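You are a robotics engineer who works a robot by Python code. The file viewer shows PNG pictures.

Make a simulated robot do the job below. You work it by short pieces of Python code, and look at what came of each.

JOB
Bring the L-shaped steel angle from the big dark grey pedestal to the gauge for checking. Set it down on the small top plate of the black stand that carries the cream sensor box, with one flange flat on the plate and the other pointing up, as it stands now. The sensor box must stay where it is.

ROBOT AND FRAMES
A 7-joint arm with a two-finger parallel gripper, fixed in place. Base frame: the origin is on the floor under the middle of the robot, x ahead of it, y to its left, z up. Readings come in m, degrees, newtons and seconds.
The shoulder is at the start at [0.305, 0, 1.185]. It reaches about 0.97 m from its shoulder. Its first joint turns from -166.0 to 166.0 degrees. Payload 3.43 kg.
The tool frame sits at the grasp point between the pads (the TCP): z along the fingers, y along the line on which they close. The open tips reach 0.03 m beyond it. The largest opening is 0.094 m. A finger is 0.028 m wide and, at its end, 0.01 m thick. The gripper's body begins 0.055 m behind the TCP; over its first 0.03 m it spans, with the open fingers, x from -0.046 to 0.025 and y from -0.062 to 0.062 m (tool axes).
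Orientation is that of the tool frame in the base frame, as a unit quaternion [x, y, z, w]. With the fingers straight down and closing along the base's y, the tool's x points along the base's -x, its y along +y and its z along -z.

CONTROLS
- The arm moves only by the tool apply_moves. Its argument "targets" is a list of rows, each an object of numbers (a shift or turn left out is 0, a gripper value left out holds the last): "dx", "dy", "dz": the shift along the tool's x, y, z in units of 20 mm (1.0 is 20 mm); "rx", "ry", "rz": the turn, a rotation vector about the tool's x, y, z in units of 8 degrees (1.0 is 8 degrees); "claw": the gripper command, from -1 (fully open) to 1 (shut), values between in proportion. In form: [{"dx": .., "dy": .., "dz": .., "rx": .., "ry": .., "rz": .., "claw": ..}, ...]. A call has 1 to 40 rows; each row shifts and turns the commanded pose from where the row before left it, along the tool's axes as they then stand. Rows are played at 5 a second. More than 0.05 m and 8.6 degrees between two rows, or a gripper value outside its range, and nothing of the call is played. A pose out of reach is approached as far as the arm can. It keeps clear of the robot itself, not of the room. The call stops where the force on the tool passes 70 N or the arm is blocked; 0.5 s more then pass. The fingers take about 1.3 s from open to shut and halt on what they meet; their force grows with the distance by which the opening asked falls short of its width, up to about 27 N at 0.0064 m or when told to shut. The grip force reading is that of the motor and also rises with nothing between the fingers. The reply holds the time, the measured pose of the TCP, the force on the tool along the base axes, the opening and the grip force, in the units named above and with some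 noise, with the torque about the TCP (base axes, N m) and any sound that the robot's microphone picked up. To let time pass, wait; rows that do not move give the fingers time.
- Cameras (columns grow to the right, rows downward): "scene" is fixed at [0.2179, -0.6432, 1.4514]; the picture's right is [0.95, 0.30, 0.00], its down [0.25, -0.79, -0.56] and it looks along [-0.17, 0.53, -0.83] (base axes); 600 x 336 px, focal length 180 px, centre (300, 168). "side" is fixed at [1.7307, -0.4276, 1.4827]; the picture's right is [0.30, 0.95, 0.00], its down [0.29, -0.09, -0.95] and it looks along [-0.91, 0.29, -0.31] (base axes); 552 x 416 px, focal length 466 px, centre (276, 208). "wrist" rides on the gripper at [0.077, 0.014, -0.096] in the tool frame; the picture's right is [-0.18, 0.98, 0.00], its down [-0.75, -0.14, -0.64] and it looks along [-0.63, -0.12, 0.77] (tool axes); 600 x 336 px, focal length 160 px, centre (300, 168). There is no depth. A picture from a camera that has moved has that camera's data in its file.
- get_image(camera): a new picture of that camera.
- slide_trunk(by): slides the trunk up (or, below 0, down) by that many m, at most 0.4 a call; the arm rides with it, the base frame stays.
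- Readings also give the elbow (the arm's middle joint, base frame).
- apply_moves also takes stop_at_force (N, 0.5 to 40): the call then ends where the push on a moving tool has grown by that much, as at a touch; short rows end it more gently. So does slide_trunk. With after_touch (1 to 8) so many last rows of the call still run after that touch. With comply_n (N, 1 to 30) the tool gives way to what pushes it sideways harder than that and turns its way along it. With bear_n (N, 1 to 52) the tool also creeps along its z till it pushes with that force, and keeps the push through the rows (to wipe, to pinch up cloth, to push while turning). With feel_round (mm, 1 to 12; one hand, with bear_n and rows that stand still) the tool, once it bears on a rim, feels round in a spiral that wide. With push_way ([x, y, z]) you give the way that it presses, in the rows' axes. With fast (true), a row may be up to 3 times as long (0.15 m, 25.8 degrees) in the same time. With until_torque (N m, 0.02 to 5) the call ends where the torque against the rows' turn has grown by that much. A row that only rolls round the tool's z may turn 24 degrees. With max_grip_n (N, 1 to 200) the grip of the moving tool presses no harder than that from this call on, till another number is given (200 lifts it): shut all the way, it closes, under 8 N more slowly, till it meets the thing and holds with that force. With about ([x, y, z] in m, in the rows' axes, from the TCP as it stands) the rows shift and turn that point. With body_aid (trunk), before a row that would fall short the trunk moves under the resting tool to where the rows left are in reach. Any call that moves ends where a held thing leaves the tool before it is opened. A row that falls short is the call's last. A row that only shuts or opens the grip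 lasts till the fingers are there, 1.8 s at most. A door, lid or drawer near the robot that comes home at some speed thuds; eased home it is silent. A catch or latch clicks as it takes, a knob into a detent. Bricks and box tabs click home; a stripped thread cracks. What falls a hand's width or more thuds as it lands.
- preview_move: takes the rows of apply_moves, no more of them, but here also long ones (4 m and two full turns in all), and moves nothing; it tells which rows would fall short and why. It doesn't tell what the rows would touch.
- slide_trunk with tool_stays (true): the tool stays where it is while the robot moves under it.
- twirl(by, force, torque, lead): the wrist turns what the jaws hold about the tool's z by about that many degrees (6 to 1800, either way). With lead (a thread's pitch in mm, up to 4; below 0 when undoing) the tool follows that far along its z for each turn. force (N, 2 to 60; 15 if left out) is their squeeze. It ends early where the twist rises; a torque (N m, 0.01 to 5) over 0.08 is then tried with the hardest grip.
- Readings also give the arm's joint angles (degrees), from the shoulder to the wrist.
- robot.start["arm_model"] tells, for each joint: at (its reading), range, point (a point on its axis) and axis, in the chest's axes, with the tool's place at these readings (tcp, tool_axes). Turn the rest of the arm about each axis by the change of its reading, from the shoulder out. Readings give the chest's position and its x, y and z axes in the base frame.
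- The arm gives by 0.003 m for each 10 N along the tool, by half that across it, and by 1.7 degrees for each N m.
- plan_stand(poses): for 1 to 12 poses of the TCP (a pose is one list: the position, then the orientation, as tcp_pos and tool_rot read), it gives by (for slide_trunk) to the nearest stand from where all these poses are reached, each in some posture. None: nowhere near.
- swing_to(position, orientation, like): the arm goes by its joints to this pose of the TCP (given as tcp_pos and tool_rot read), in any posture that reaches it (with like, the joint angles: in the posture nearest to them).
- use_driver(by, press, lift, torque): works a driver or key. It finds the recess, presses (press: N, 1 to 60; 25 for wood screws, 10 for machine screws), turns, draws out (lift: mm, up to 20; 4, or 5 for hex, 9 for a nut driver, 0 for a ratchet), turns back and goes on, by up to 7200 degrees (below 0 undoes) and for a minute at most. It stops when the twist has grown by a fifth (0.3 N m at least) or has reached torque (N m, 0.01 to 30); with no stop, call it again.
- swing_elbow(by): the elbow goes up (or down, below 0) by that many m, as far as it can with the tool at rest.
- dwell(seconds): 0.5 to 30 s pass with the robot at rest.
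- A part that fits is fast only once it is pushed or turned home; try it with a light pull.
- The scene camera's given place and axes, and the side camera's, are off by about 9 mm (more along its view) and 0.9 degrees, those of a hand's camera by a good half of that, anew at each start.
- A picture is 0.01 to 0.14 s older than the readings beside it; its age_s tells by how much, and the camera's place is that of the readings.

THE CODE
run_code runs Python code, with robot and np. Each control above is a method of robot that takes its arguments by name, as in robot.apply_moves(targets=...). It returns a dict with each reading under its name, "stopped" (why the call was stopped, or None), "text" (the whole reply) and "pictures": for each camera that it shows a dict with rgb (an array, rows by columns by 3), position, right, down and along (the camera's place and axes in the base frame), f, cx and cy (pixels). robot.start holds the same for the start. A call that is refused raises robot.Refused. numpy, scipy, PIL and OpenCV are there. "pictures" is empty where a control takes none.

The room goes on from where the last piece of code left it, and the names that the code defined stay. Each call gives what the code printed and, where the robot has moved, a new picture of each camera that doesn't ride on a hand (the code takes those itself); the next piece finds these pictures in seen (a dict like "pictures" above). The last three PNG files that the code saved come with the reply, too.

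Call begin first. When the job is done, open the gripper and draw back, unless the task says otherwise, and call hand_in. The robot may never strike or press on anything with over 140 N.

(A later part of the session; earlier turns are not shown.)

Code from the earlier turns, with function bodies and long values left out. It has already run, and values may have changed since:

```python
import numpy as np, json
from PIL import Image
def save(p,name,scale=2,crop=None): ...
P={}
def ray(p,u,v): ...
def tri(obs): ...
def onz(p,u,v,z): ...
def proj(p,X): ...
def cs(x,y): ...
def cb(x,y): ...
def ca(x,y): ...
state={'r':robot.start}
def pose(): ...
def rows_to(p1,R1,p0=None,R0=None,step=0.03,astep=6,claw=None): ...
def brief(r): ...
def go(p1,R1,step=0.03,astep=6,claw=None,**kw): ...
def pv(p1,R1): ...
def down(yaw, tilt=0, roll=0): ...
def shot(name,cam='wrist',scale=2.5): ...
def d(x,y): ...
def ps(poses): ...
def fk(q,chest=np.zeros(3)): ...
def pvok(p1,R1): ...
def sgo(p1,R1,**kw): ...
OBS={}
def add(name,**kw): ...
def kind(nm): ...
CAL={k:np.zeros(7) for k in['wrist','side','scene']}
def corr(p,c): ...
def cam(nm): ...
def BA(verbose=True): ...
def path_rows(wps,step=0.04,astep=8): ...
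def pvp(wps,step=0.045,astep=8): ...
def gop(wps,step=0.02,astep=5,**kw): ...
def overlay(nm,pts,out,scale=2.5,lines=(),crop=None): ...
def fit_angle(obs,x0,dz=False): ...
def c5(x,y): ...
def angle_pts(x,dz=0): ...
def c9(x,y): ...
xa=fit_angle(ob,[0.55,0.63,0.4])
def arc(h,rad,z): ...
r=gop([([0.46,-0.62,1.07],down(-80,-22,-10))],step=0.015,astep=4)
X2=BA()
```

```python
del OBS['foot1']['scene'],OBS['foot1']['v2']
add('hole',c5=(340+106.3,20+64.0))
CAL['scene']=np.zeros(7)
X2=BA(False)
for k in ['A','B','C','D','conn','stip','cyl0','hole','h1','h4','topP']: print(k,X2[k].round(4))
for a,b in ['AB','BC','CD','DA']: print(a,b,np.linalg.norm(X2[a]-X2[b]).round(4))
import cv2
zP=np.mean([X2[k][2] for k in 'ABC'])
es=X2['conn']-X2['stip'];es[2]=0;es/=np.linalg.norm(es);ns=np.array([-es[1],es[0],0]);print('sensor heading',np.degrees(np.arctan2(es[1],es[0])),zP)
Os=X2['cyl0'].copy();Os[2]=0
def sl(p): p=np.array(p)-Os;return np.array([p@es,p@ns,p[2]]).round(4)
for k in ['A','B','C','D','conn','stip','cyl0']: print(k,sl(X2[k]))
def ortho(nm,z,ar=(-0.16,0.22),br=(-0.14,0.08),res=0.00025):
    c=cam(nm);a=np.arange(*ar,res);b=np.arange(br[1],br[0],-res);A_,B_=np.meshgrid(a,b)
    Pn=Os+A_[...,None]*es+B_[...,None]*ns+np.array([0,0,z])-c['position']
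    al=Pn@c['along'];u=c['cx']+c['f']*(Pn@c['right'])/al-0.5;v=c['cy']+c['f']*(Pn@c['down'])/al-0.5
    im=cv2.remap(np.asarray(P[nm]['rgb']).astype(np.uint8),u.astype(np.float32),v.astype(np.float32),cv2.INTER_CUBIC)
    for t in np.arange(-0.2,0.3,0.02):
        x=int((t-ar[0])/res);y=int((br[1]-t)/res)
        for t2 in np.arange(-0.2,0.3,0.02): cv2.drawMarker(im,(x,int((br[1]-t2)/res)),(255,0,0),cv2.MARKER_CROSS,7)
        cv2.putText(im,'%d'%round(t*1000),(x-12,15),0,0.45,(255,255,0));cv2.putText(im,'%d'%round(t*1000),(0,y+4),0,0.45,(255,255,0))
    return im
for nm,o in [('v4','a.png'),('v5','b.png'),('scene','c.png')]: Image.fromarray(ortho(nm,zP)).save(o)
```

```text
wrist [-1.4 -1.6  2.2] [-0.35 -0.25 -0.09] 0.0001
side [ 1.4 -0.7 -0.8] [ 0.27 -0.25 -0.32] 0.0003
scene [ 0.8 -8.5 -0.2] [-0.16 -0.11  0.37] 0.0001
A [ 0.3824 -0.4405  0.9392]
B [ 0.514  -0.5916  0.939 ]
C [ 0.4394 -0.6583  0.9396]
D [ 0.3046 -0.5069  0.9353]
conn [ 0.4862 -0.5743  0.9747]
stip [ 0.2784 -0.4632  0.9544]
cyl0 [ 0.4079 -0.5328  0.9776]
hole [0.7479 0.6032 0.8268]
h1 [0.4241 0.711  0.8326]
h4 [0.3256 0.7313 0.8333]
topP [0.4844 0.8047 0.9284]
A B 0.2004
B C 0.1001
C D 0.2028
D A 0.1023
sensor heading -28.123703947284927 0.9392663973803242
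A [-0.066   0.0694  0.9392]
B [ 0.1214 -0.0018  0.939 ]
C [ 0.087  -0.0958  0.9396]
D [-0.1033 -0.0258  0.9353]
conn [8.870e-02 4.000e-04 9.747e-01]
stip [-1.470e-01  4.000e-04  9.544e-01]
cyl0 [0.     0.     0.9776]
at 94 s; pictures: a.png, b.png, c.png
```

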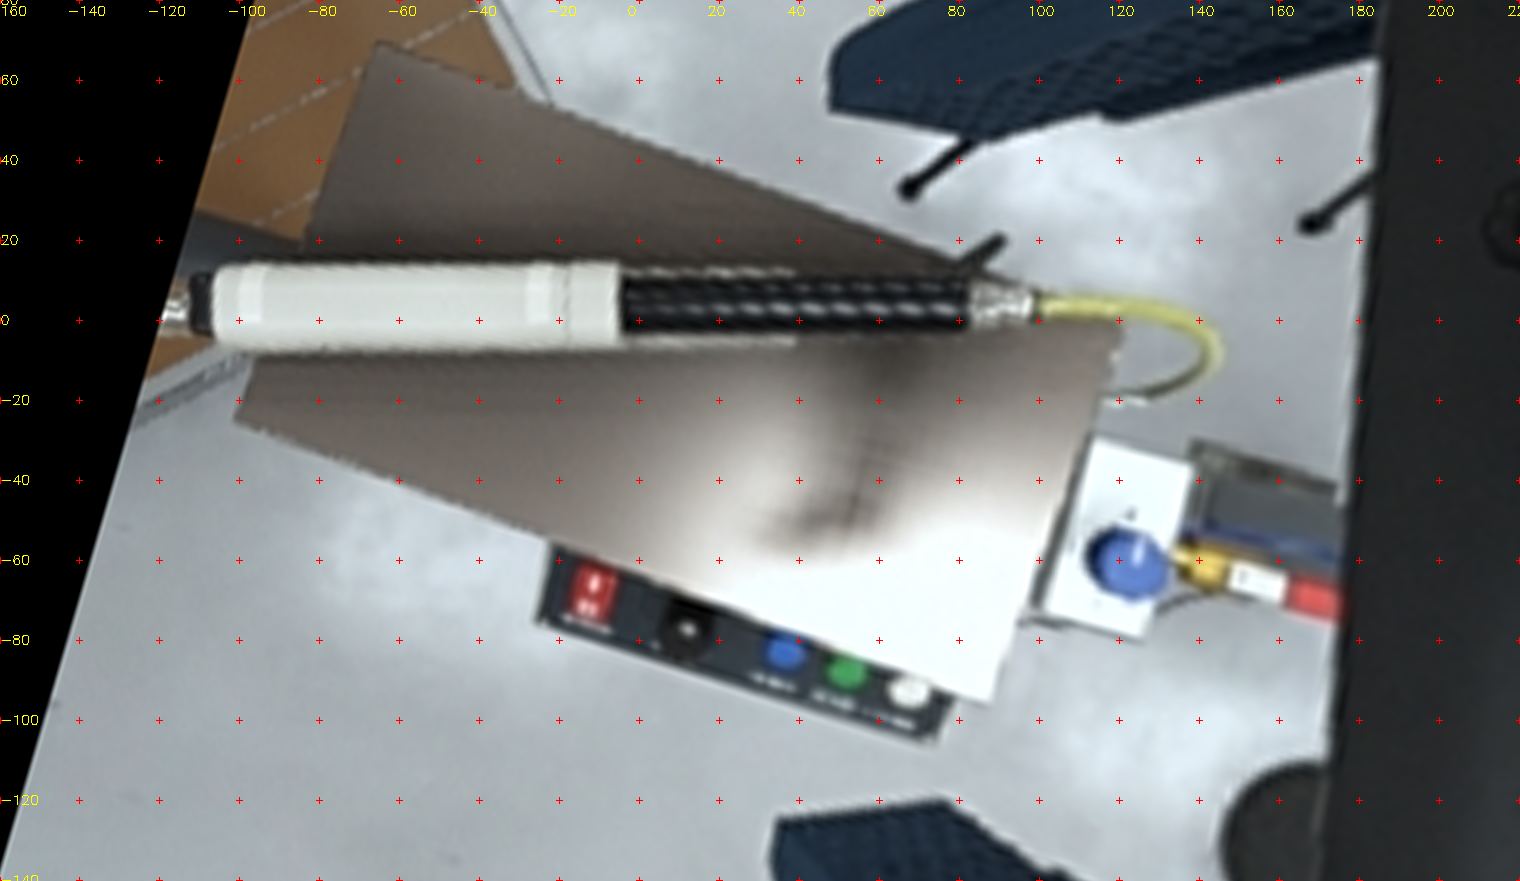

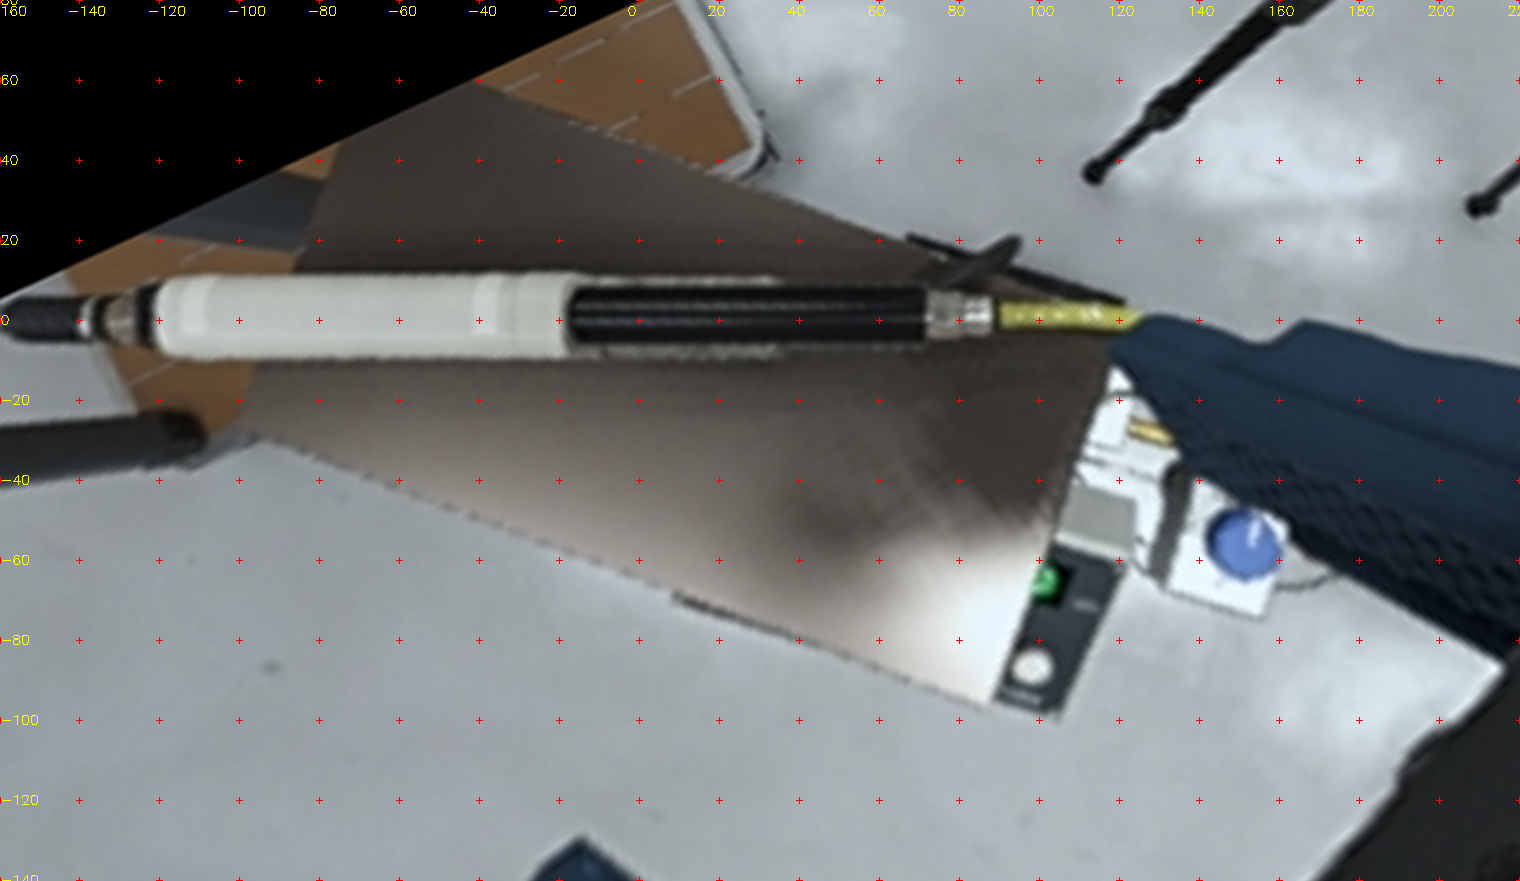

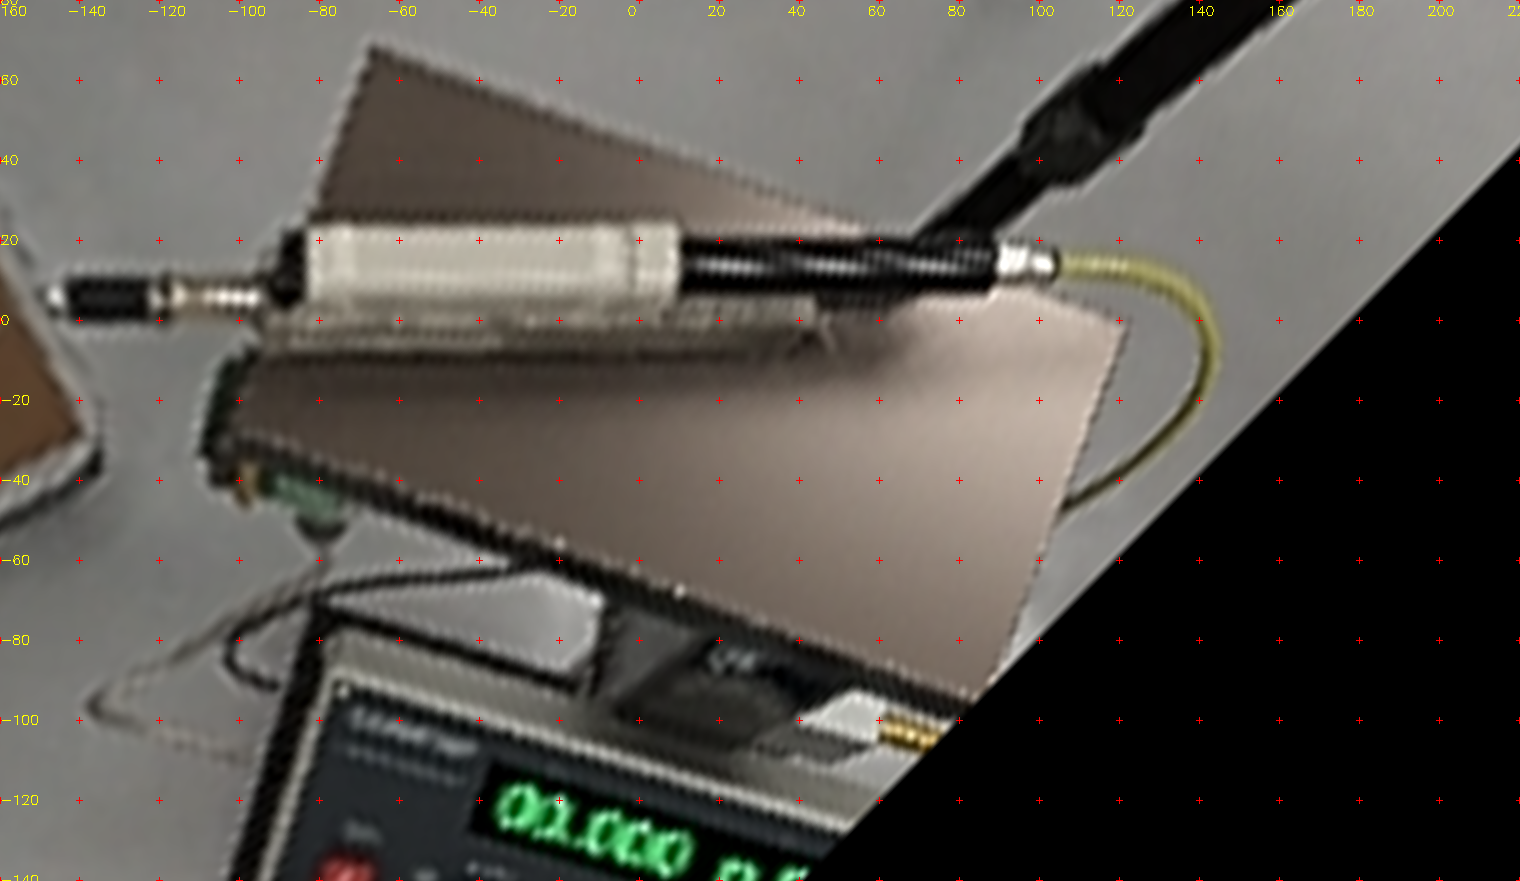

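```python
yawA=np.degrees(xa[2]);e=np.array([np.cos(xa[2]),np.sin(xa[2]),0]);n=np.array([-e[1],e[0],0])
top=np.array([xa[0],xa[1],0.928]);Qg=down(yawA)
r=gop([([0.50,-0.57,1.12],down(-40)),(arc(-45,0.54,1.13),down(-25))],step=0.025)
if r: r=gop([(arc(h,rad,z),down(y)) for h,rad,z,y in [(-20,0.53,1.12,-15),(0,0.54,1.10,-5),(20,0.56,1.08,5),(40,0.60,1.06,15),(55,0.64,1.04,22)]],step=0.03)
pvp([(top+[0,0,0.08],Qg),(top+[0,0,-0.015],Qg),(top+[0,0,0.10],Qg)],step=0.015)
```

```text
stop None | p [0.6877, -0.3826, 1.1299] q [0.218, 0.976, 0.0, -0.002] F [0.0, 0.6, 0.0] M [0.0, 0.03, 0.02] w 0.0935 0.0 
  j [92.1, 88.4, -85.5, 102.1, 89.4, -94.9, 35.0] elb [0.3305, -0.4058, 1.3079] chest [0.3066, -0.0016, 1.3135] t 98.7
stop None | p [0.6675, 0.5276, 1.0405] q [-0.195, 0.981, 0.0, 0.002] F [-0.9, 0.5, -0.2] M [0.02, 0.03, 0.02] w 0.0935 0.1 
  j [-19.2, 83.9, -90.4, 78.0, 83.7, -88.3, 74.8] elb [0.6716, 0.1694, 1.2623] chest [0.3078, 0.0022, 1.304] t 106.3
[11, 18, 26] would fall short: row 16, 17, 18 (row 16: the arm would meet the robot's body; short by 0.007 m and 0.0 degrees; another posture of the arm reaches the last pose; with body_aid the robot looks for a place from which the rows are in reach)
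at 106 s; pictures: scene, side
```

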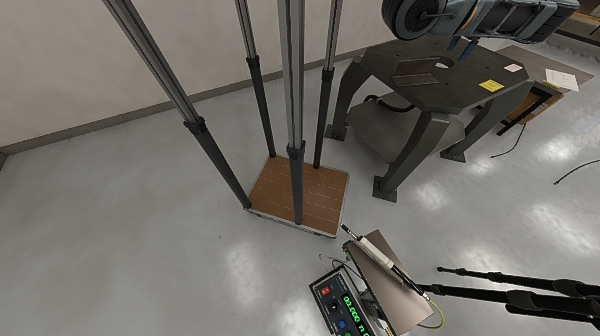

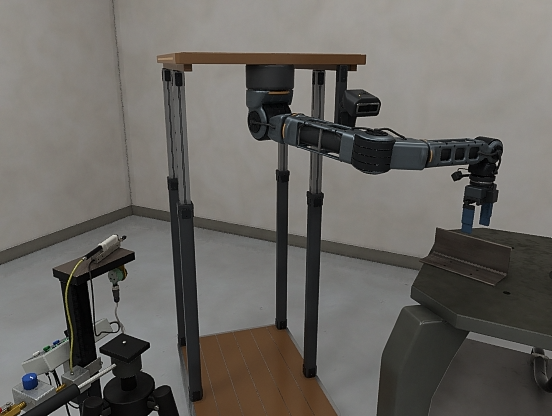

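```python
r=robot.slide_trunk(by=-0.11,tool_stays=True);state['r']=r;brief(r)
ok=pvp([(top+[0,0,0.08],Qg),(top+[0,0,-0.02],Qg),(top+[0,0,0.05],Qg)],step=0.015)
```

```text
stop None | p [0.6666, 0.5292, 1.0409] q [-0.195, 0.981, 0.0, 0.001] F [0.2, 0.0, 0.6] M [-0.01, 0.03, -0.02] w 0.0935 0.0 
  j [-19.3, 91.7, -84.9, 78.2, 90.2, -95.4, 75.1] elb [0.671, 0.1722, 1.2147] chest [0.3058, 0.0017, 1.199] t 108.7
[11, 18, 23] every row is in reach
at 109 s; pictures: scene, side
```

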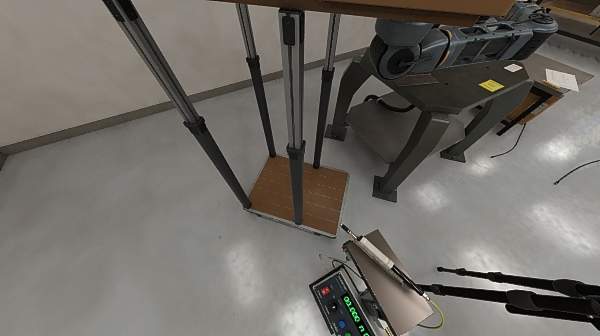

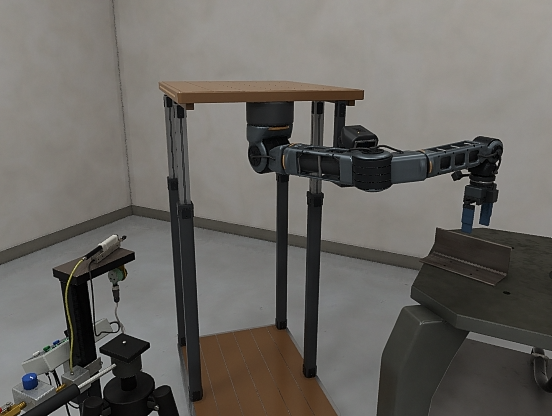

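```python
r=gop([(top+[0,0,0.07],Qg)],step=0.02)
shot('w14');overlay('w14',angle_pts(xa)+[top],'w14.png')
shot('s10','side');overlay('s10',angle_pts(xa)+[top],'s10.png',7,crop=(400,180,552,320))
```

```text
time_s: 110.5
tcp_pos: [0.5923, 0.5908, 1.0079]
tool_rot: [-0.208, 0.978, -0.005, 0.0]
ft_force: [-1.2, 0.3, 0.0]
moment: [0.0, 0.01, -0.02]
grip_width: 0.0935
gripper_force: 0.1
joint angles: [-30.3, 88.8, -82.6, 73.1, 86.6, -97.3, 79.2]
elbow: [0.6328, 0.2365, 1.1715]
joints allow a turn about the tool's z of: [90.0, -20.0]
the upper arm leant on something, up to 84 N
trunk travel left (down, up): [-0.295, 0.195]
chest position: [0.3075, 0.0028, 1.1776]
chest axes: [[1.0, 0.0003, -0.0015], [-0.0003, 1.0, -0.0012], [0.0015, 0.0012, 1.0]]
hardest press of base, trunk or arm so far: 78 N
stops so far: 1
stopped in row 8: the arm was blocked (upper arm on the robot's body); the commanded pose is now the measured one
stop stopped in row 8: the arm was blocked (upper arm on the robot's body); the commanded pose is now the measured one | p [0.5923, 0.5908, 1.0079] q [-0.208, 0.978, -0.005, 0.0] F [-1.2, 0.3, 0.0] M [0.0, 0.01, -0.02] w 0.0935 0.1 
  j [-30.3, 88.8, -82.6, 73.1, 86.6, -97.3, 79.2] elb [0.6328, 0.2365, 1.1715] chest [0.3075, 0.0028, 1.1776] t 110.5
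at 111 s; hardest press of base, trunk or arm so far: 78 N; pictures: scene, side, w14.png, s10.png
```

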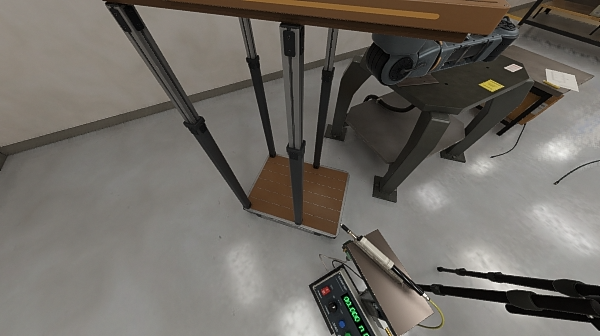

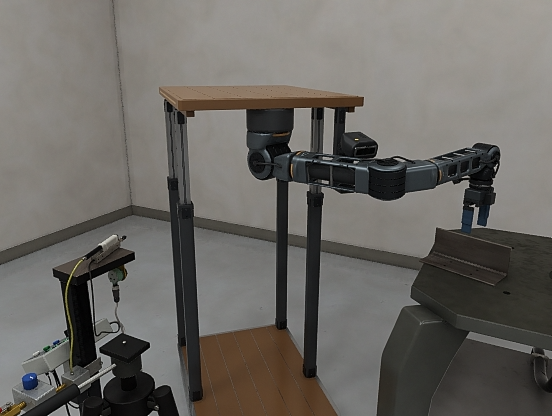

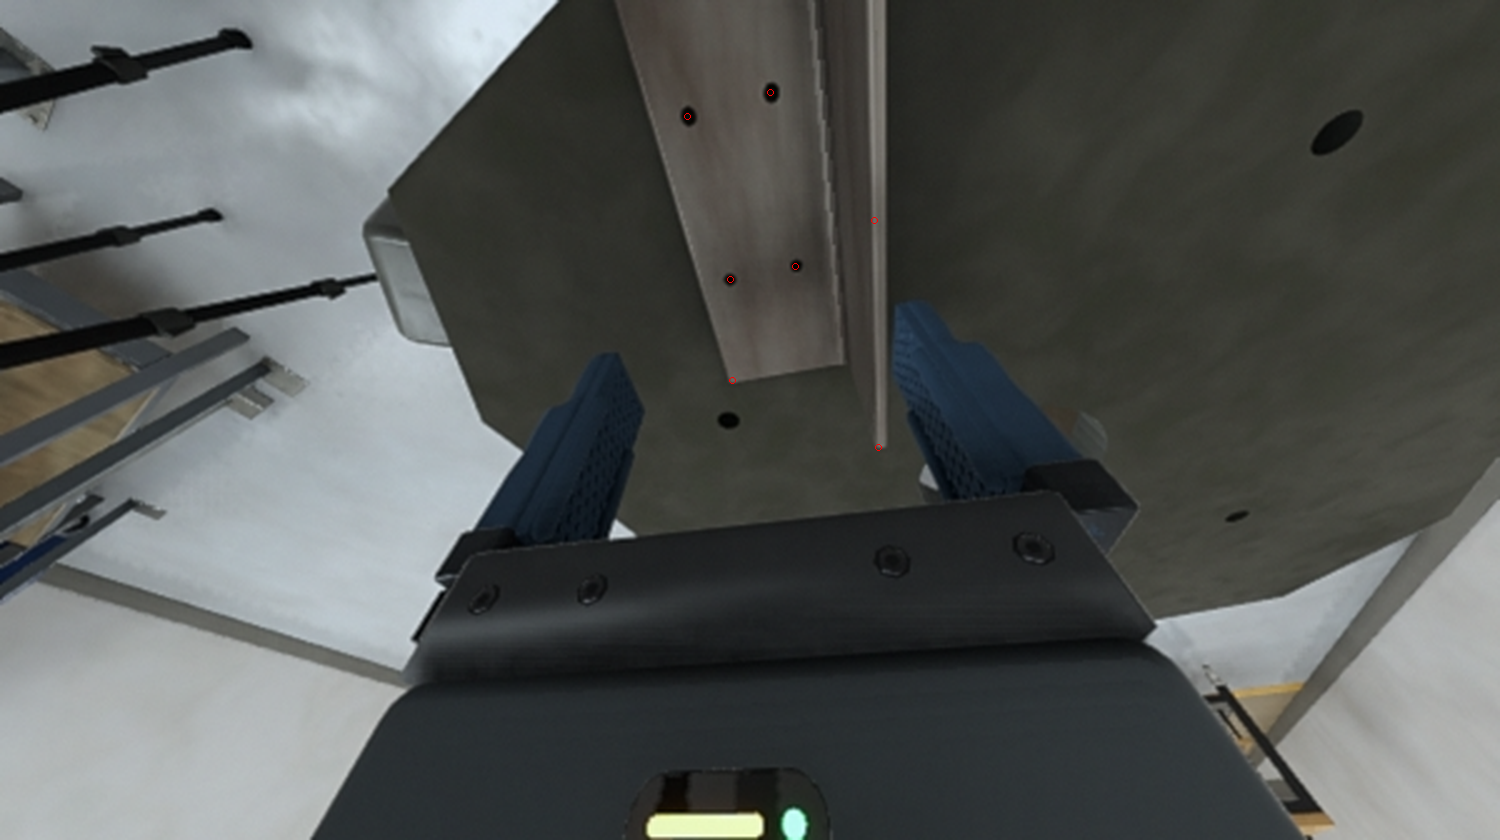

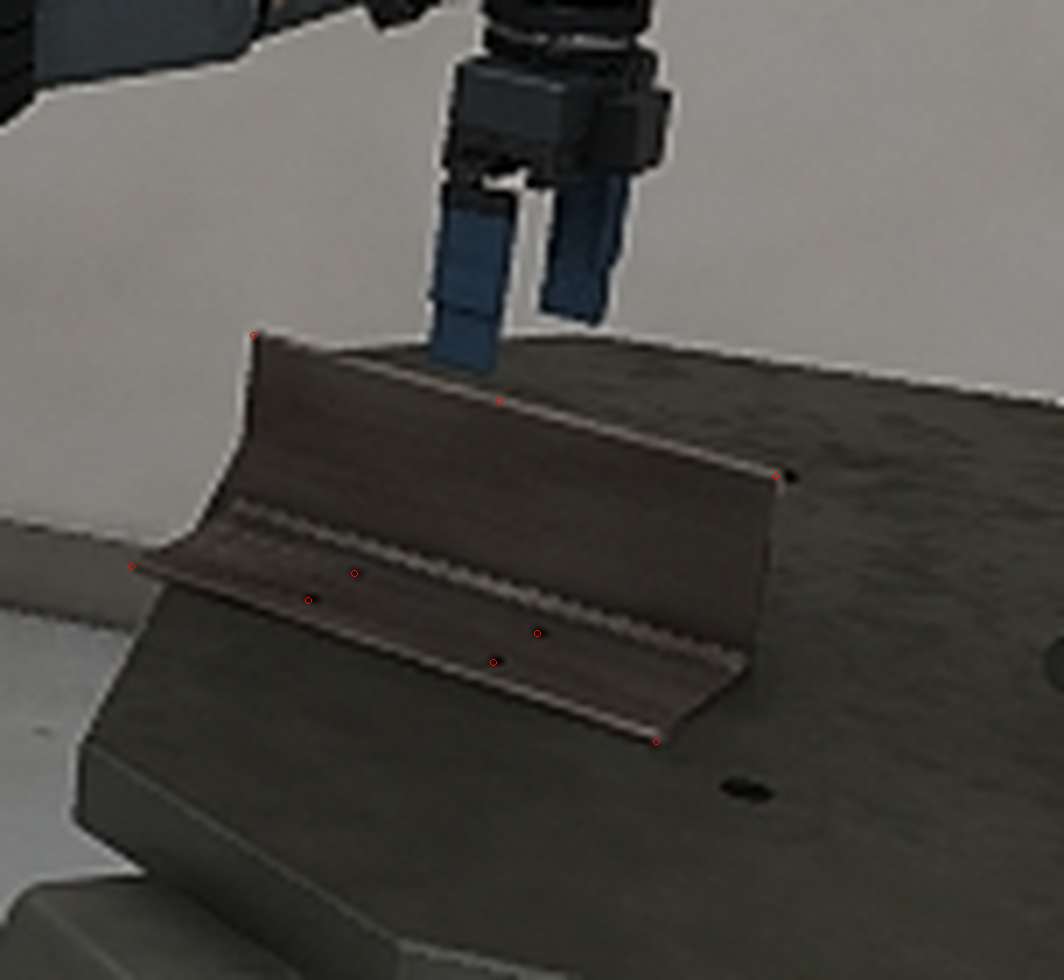

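```python
def elb_head(r=None):
    r=r or state['r'];v=np.array(r['elbow'])-r['chest position'];return round(float(np.degrees(np.arctan2(v[1],v[0]))),1),round(float(v[2]),3)
def pred_head(p,Q):
    W=np.array(p)-0.205*Q.as_matrix()[:,2]-state['r']['chest position'];D=np.linalg.norm(W)
    off=np.degrees(np.arccos((0.4026**2+D*D-0.359**2)/(2*0.4026*D)));return round(float(np.degrees(np.arctan2(W[1],W[0]))-off),1)
print('now',elb_head(),pred_head(*pose()),'square grip',pred_head(top+[0,0,0.07],Qg))
Qp=down(yawA,0,22);zp=Qp.as_matrix()[:,2];yp=Qp.as_matrix()[:,1]
T0=top-0.006*yp-0.008*e
print([pred_head(p,Qp) for p in (T0-0.07*zp,T0,T0+[0.11,-0.10,0])],pred_head([0.657,0.527,0.913],Qg))
p0,R0=pose()
r=gop([(p0+[0.0,-0.015,0],Qp)],step=0.01,astep=2.5);print(elb_head())
if r and not r['stopped']:
    r=gop([(T0-0.07*zp,Qp)],step=0.006,astep=2.5);print(elb_head())
shot('w15');overlay('w15',angle_pts(xa)+[top],'w15.png')
```

```text
now (35.7, -0.006) 35.6 square grip 42.3
[25.6, 29.7, 13.0] 24.6
stop None | p [0.5924, 0.5723, 1.0085] q [-0.219, 0.957, 0.188, -0.041] F [-0.4, -0.4, 0.7] M [0.01, 0.01, 0.02] w 0.0935 0.1 
  j [-17.3, 80.1, -76.0, 89.7, 83.6, -81.9, 79.0] elb [0.6743, 0.1526, 1.1229] chest [0.3069, 0.001, 1.1805] t 113.5
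(22.4, -0.058)
stop None | p [0.5532, 0.5965, 0.9896] q [-0.22, 0.957, 0.186, -0.044] F [-0.3, 0.3, -0.7] M [0.02, -0.01, -0.02] w 0.0935 0.1 
  j [-21.5, 78.3, -77.5, 89.2, 80.9, -80.2, 82.2] elb [0.6582, 0.1813, 1.114] chest [0.3065, 0.0009, 1.1877] t 115.6
(27.2, -0.074)
at 116 s; hardest press of base, trunk or arm so far: 78 N; pictures: scene, side, w15.png
```

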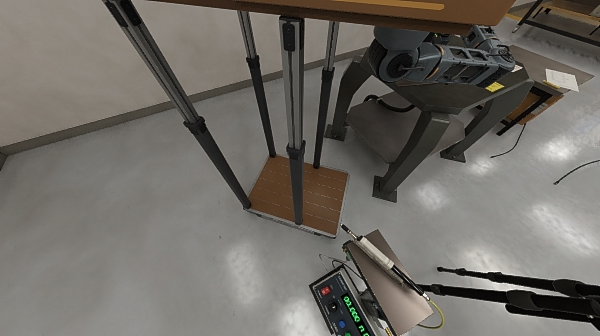

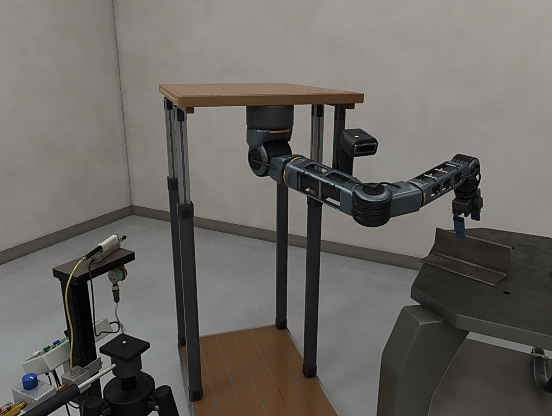

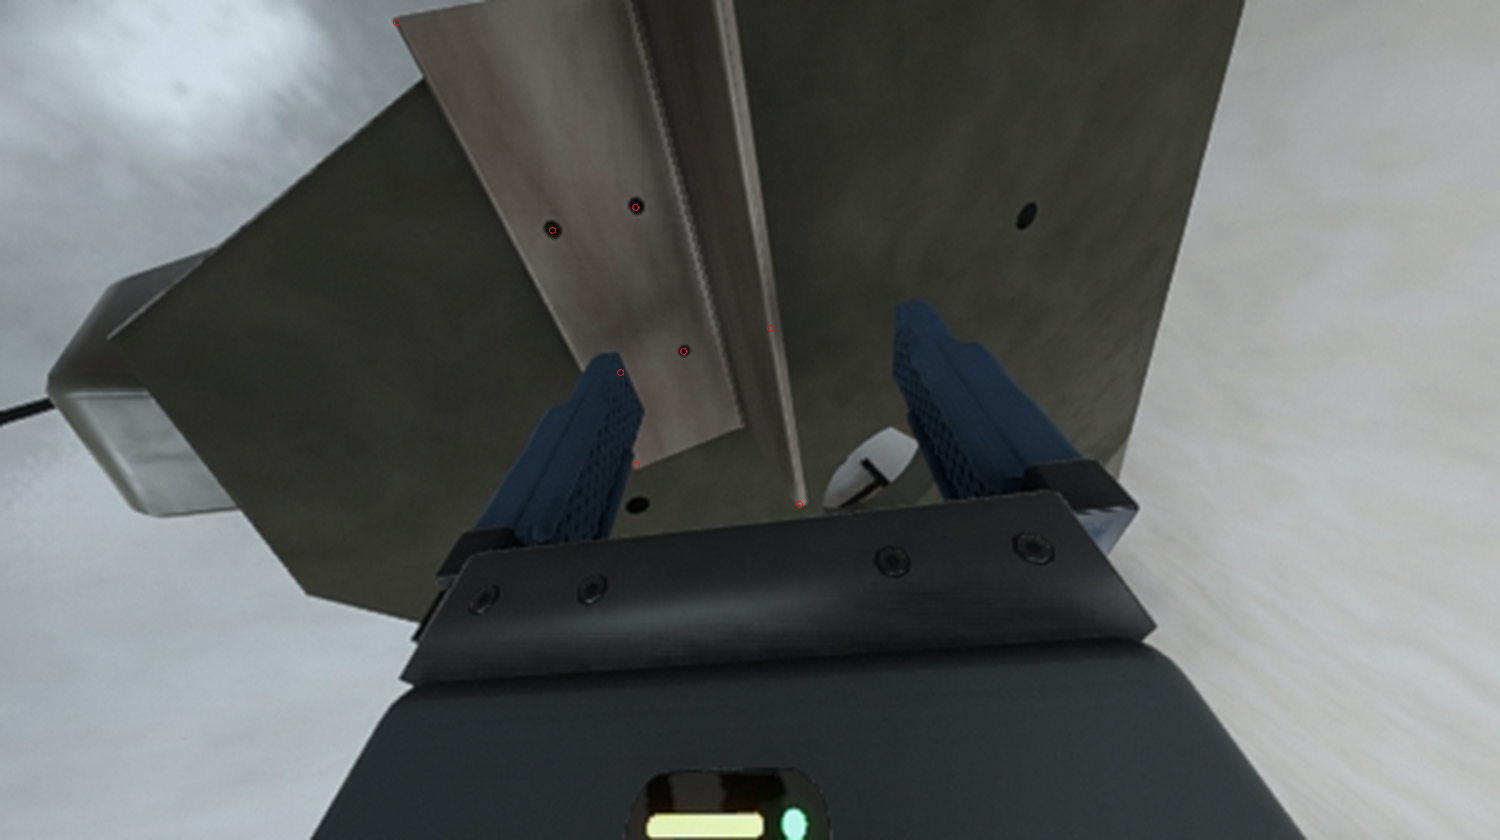

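```python
r=gop([(T0-0.03*zp,Qp)],step=0.008,stop_at_force=8);print(elb_head())
if r and not r['stopped'] and elb_head()[0]<35:
    r=gop([(T0,Qp)],step=0.008,stop_at_force=8);print(elb_head())
shot('w16');overlay('w16',angle_pts(xa)+[top],'w16.png')
```

```text
stop None | p [0.547, 0.6078, 0.9545] q [-0.22, 0.957, 0.186, -0.044] F [0.0, -0.1, -0.4] M [-0.04, -0.01, -0.03] w 0.0935 0.1 
  j [-22.9, 76.0, -79.8, 87.2, 78.6, -77.3, 81.5] elb [0.6532, 0.1892, 1.1] chest [0.3063, 0.0005, 1.1897] t 117.5
(28.5, -0.09)
stop None | p [0.5423, 0.6187, 0.926] q [-0.217, 0.957, 0.186, -0.04] F [-0.5, -0.1, 0.6] M [0.01, 0.04, -0.02] w 0.0935 0.1 
  j [-24.6, 73.8, -81.0, 84.8, 75.9, -75.4, 81.3] elb [0.6419, 0.1982, 1.0844] chest [0.3063, 0.0005, 1.1897] t 119.2
(30.5, -0.105)
at 119 s; hardest press of base, trunk or arm so far: 78 N; pictures: scene, side, w16.png
```

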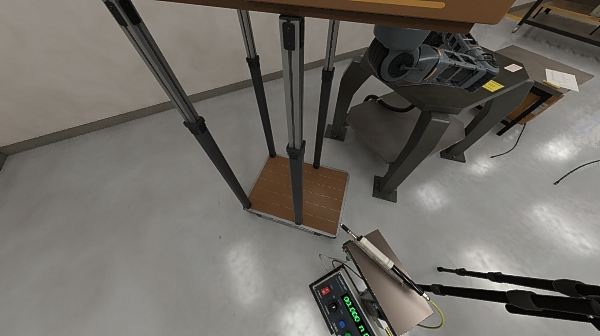

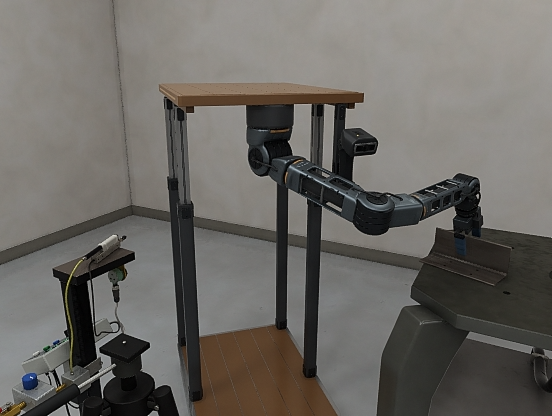

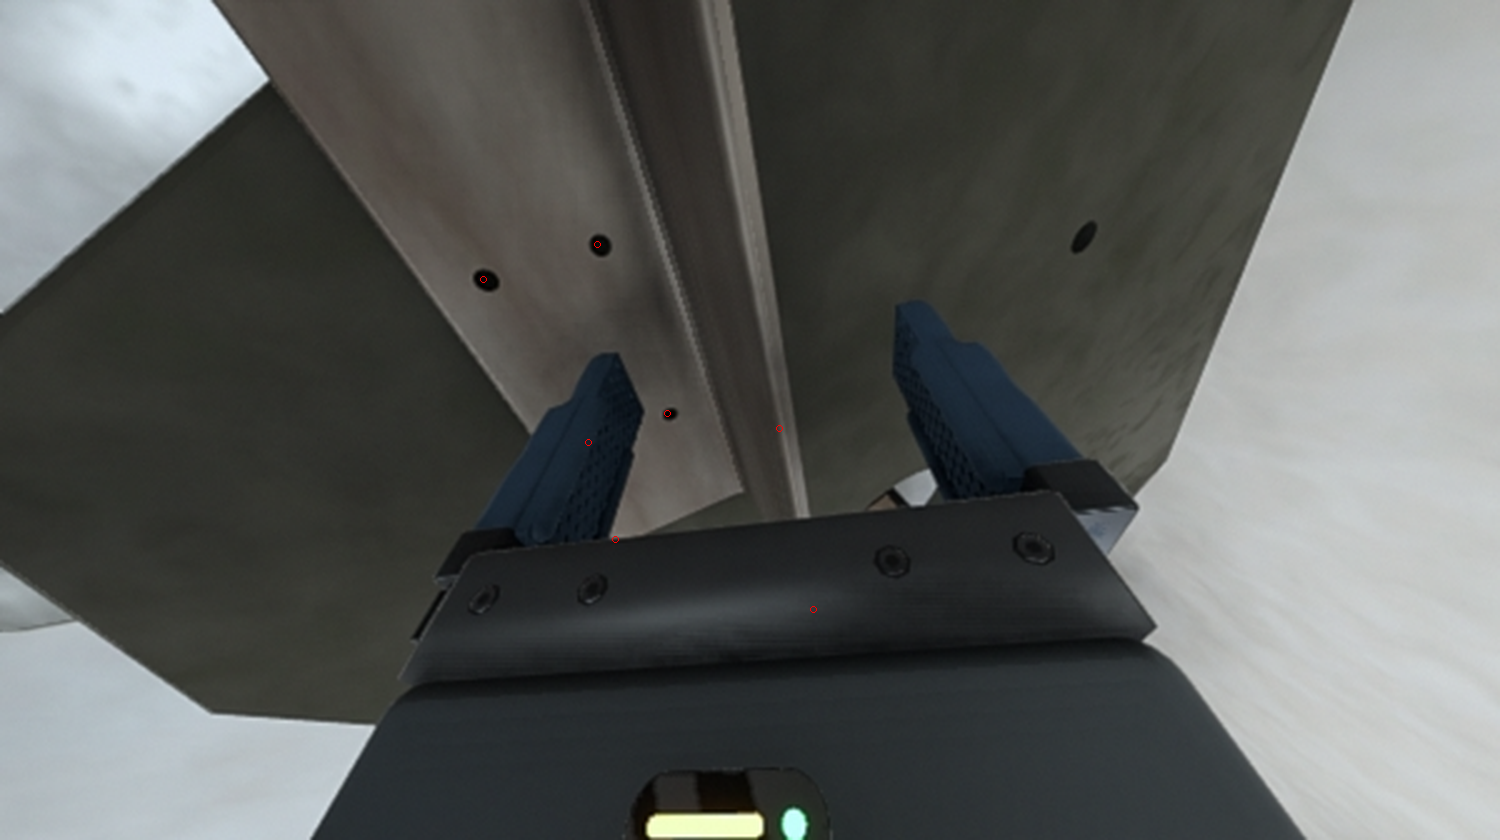

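```python
r=robot.apply_moves(targets=[dict(claw=0.3)]*3,max_grip_n=12);state['r']=r
r=robot.apply_moves(targets=[dict(claw=1.0)]+[dict(dx=0.0)]*4,max_grip_n=12);state['r']=r;brief(r)
d3=np.array([0.70,-0.714,0])
for i in range(2):
    p0,R0=pose()
    r=gop([(p0+0.072*d3,R0)],step=0.005,stop_at_force=25);print(elb_head())
    if not r or r['stopped']: break
shot('w17');p=shot('s11','side');save(p,'s11.png',7,(400,190,552,330))
```

```text
stop None | p [0.5424, 0.6221, 0.9271] q [-0.219, 0.958, 0.182, -0.04] F [-0.6, 6.6, 0.7] M [-0.2, -0.1, 0.02] w 0.0208 10.4 
  j [-25.1, 74.0, -80.8, 84.3, 75.9, -76.0, 81.1] elb [0.6411, 0.1987, 1.087] chest [0.3062, 0.0008, 1.1897] t 125.5
stop None | p [0.5897, 0.5708, 0.9268] q [-0.22, 0.957, 0.186, -0.042] F [-5.6, 6.7, 4.4] M [-0.09, -0.19, -0.08] w 0.021 11.0 
  j [-16.2, 73.7, -81.8, 89.5, 78.0, -76.3, 77.2] elb [0.6691, 0.1438, 1.0812] chest [0.306, 0.0004, 1.1892] t 128.9
(21.6, -0.108)
stop None | p [0.6398, 0.5187, 0.927] q [-0.22, 0.957, 0.186, -0.042] F [-5.5, 5.4, 5.8] M [-0.12, -0.06, -0.01] w 0.0205 9.4 
  j [-7.9, 73.1, -81.9, 92.3, 79.9, -77.6, 71.6] elb [0.6848, 0.092, 1.0774] chest [0.3061, 0.0004, 1.1897] t 132.3
(13.6, -0.112)
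at 132 s; hardest press of base, trunk or arm so far: 78 N; pictures: scene, side, w17.png, s11.png
```

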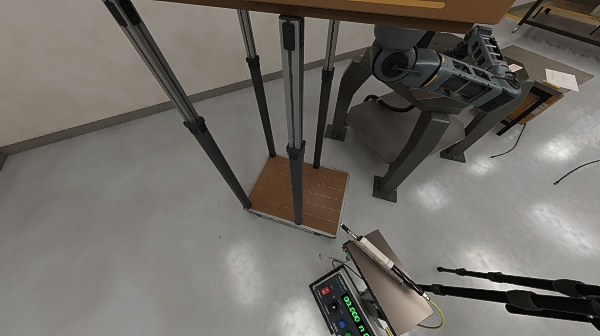

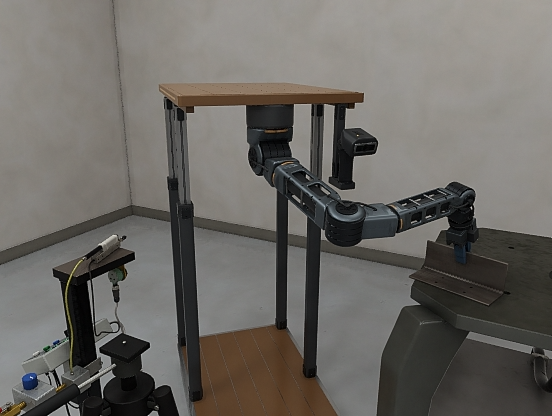

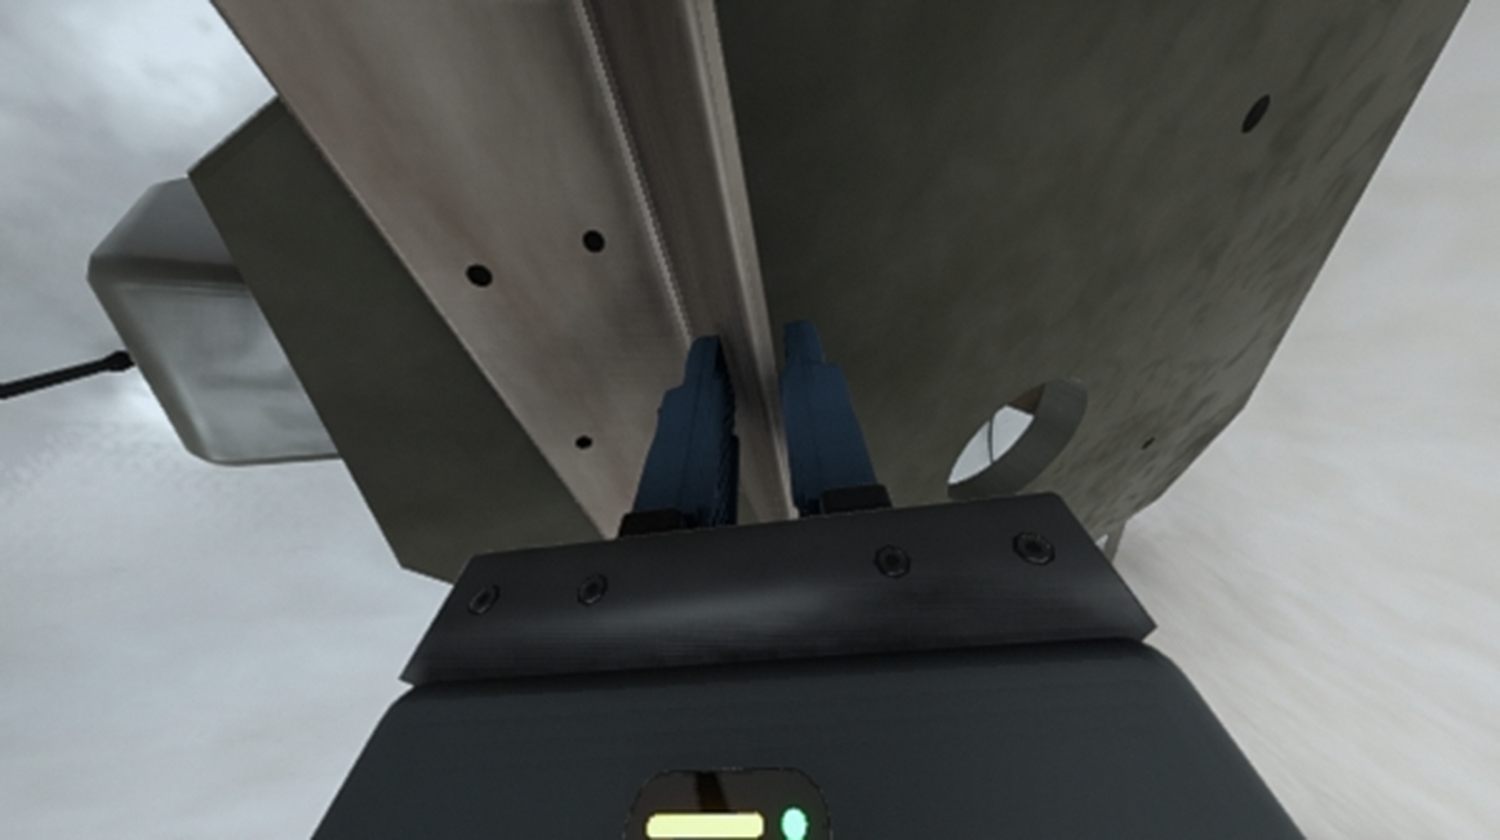

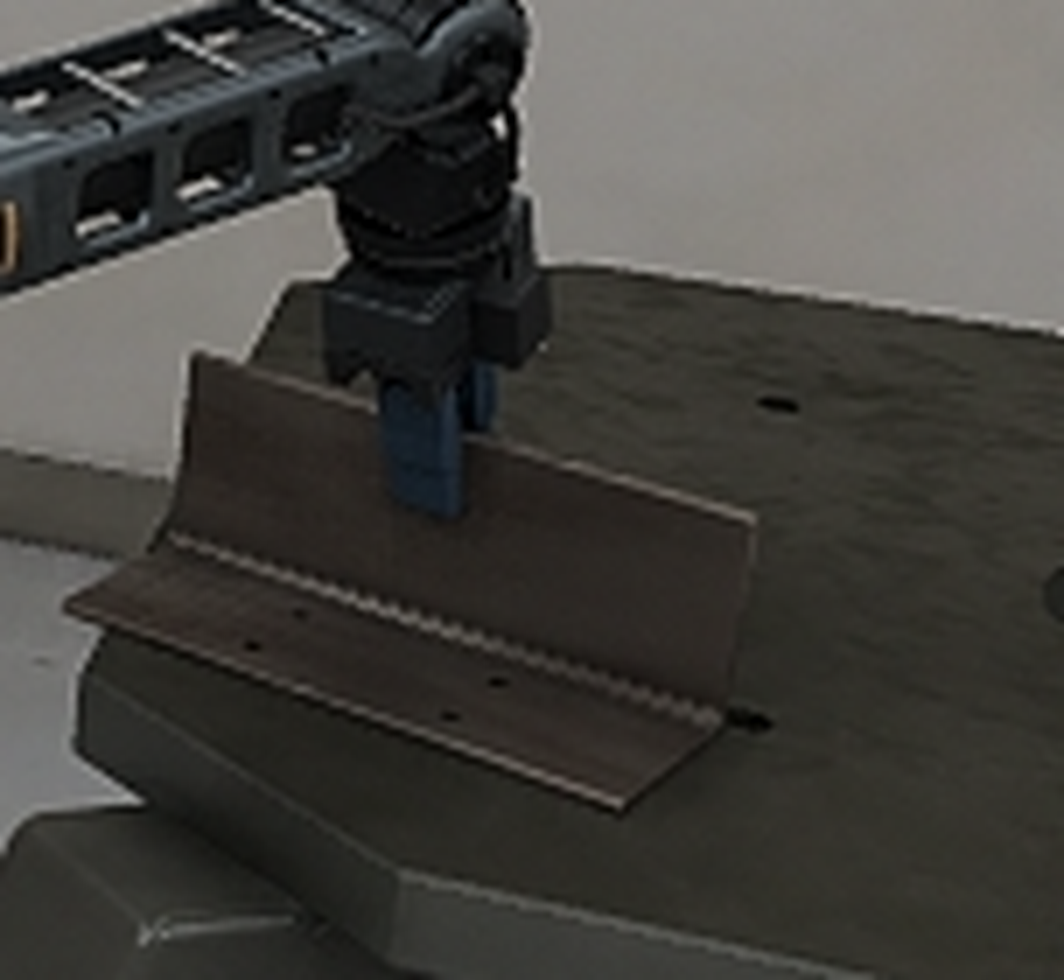

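```python
r=robot.apply_moves(targets=[dict(claw=0.5)]*3+[dict(claw=-0.2)]*3+[dict(claw=-1.0)]*4);state['r']=r;brief(r)
p0,R0=pose()
r=gop([(p0-0.07*zp,R0)],step=0.01,stop_at_force=8)
xa=np.array([0.644,0.526,xa[2]]);top=np.array([xa[0],xa[1],0.928])
print(pred_head(top+[0,0,0.07],Qg))
if r and not r['stopped']: r=gop([(top+[0,0,0.07],Qg)],step=0.008,astep=2.5);print(elb_head())
shot('w18');p=shot('s12','side');save(p,'s12.png',7,(400,190,552,330))
```

```text
stop None | p [0.6401, 0.5186, 0.9272] q [-0.22, 0.957, 0.185, -0.042] F [1.0, 0.5, -0.1] M [0.0, -0.01, 0.01] w 0.0943 0.1 
  j [-8.0, 73.1, -81.8, 92.2, 80.0, -77.8, 71.7] elb [0.6848, 0.092, 1.0774] chest [0.3064, 0.0002, 1.1896] t 136.5
stop None | p [0.6541, 0.4932, 0.9908] q [-0.22, 0.957, 0.185, -0.042] F [-0.6, 0.4, 0.8] M [-0.01, 0.01, 0.03] w 0.0943 0.1 
  j [-4.9, 77.3, -77.8, 95.8, 84.8, -82.3, 72.4] elb [0.6934, 0.073, 1.1101] chest [0.3064, 0.0001, 1.1893] t 139.7
24.7
stop None | p [0.6445, 0.5251, 0.9971] q [-0.222, 0.975, 0.002, 0.0] F [-0.3, -0.5, 0.3] M [0.01, 0.02, 0.04] w 0.0943 0.0 
  j [-18.9, 86.1, -82.9, 82.8, 85.2, -96.2, 75.6] elb [0.6707, 0.1688, 1.1682] chest [0.3064, 0.0003, 1.1893] t 141.9
(24.8, -0.021)
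at 142 s; hardest press of base, trunk or arm so far: 78 N; pictures: scene, side, w18.png, s12.png
```

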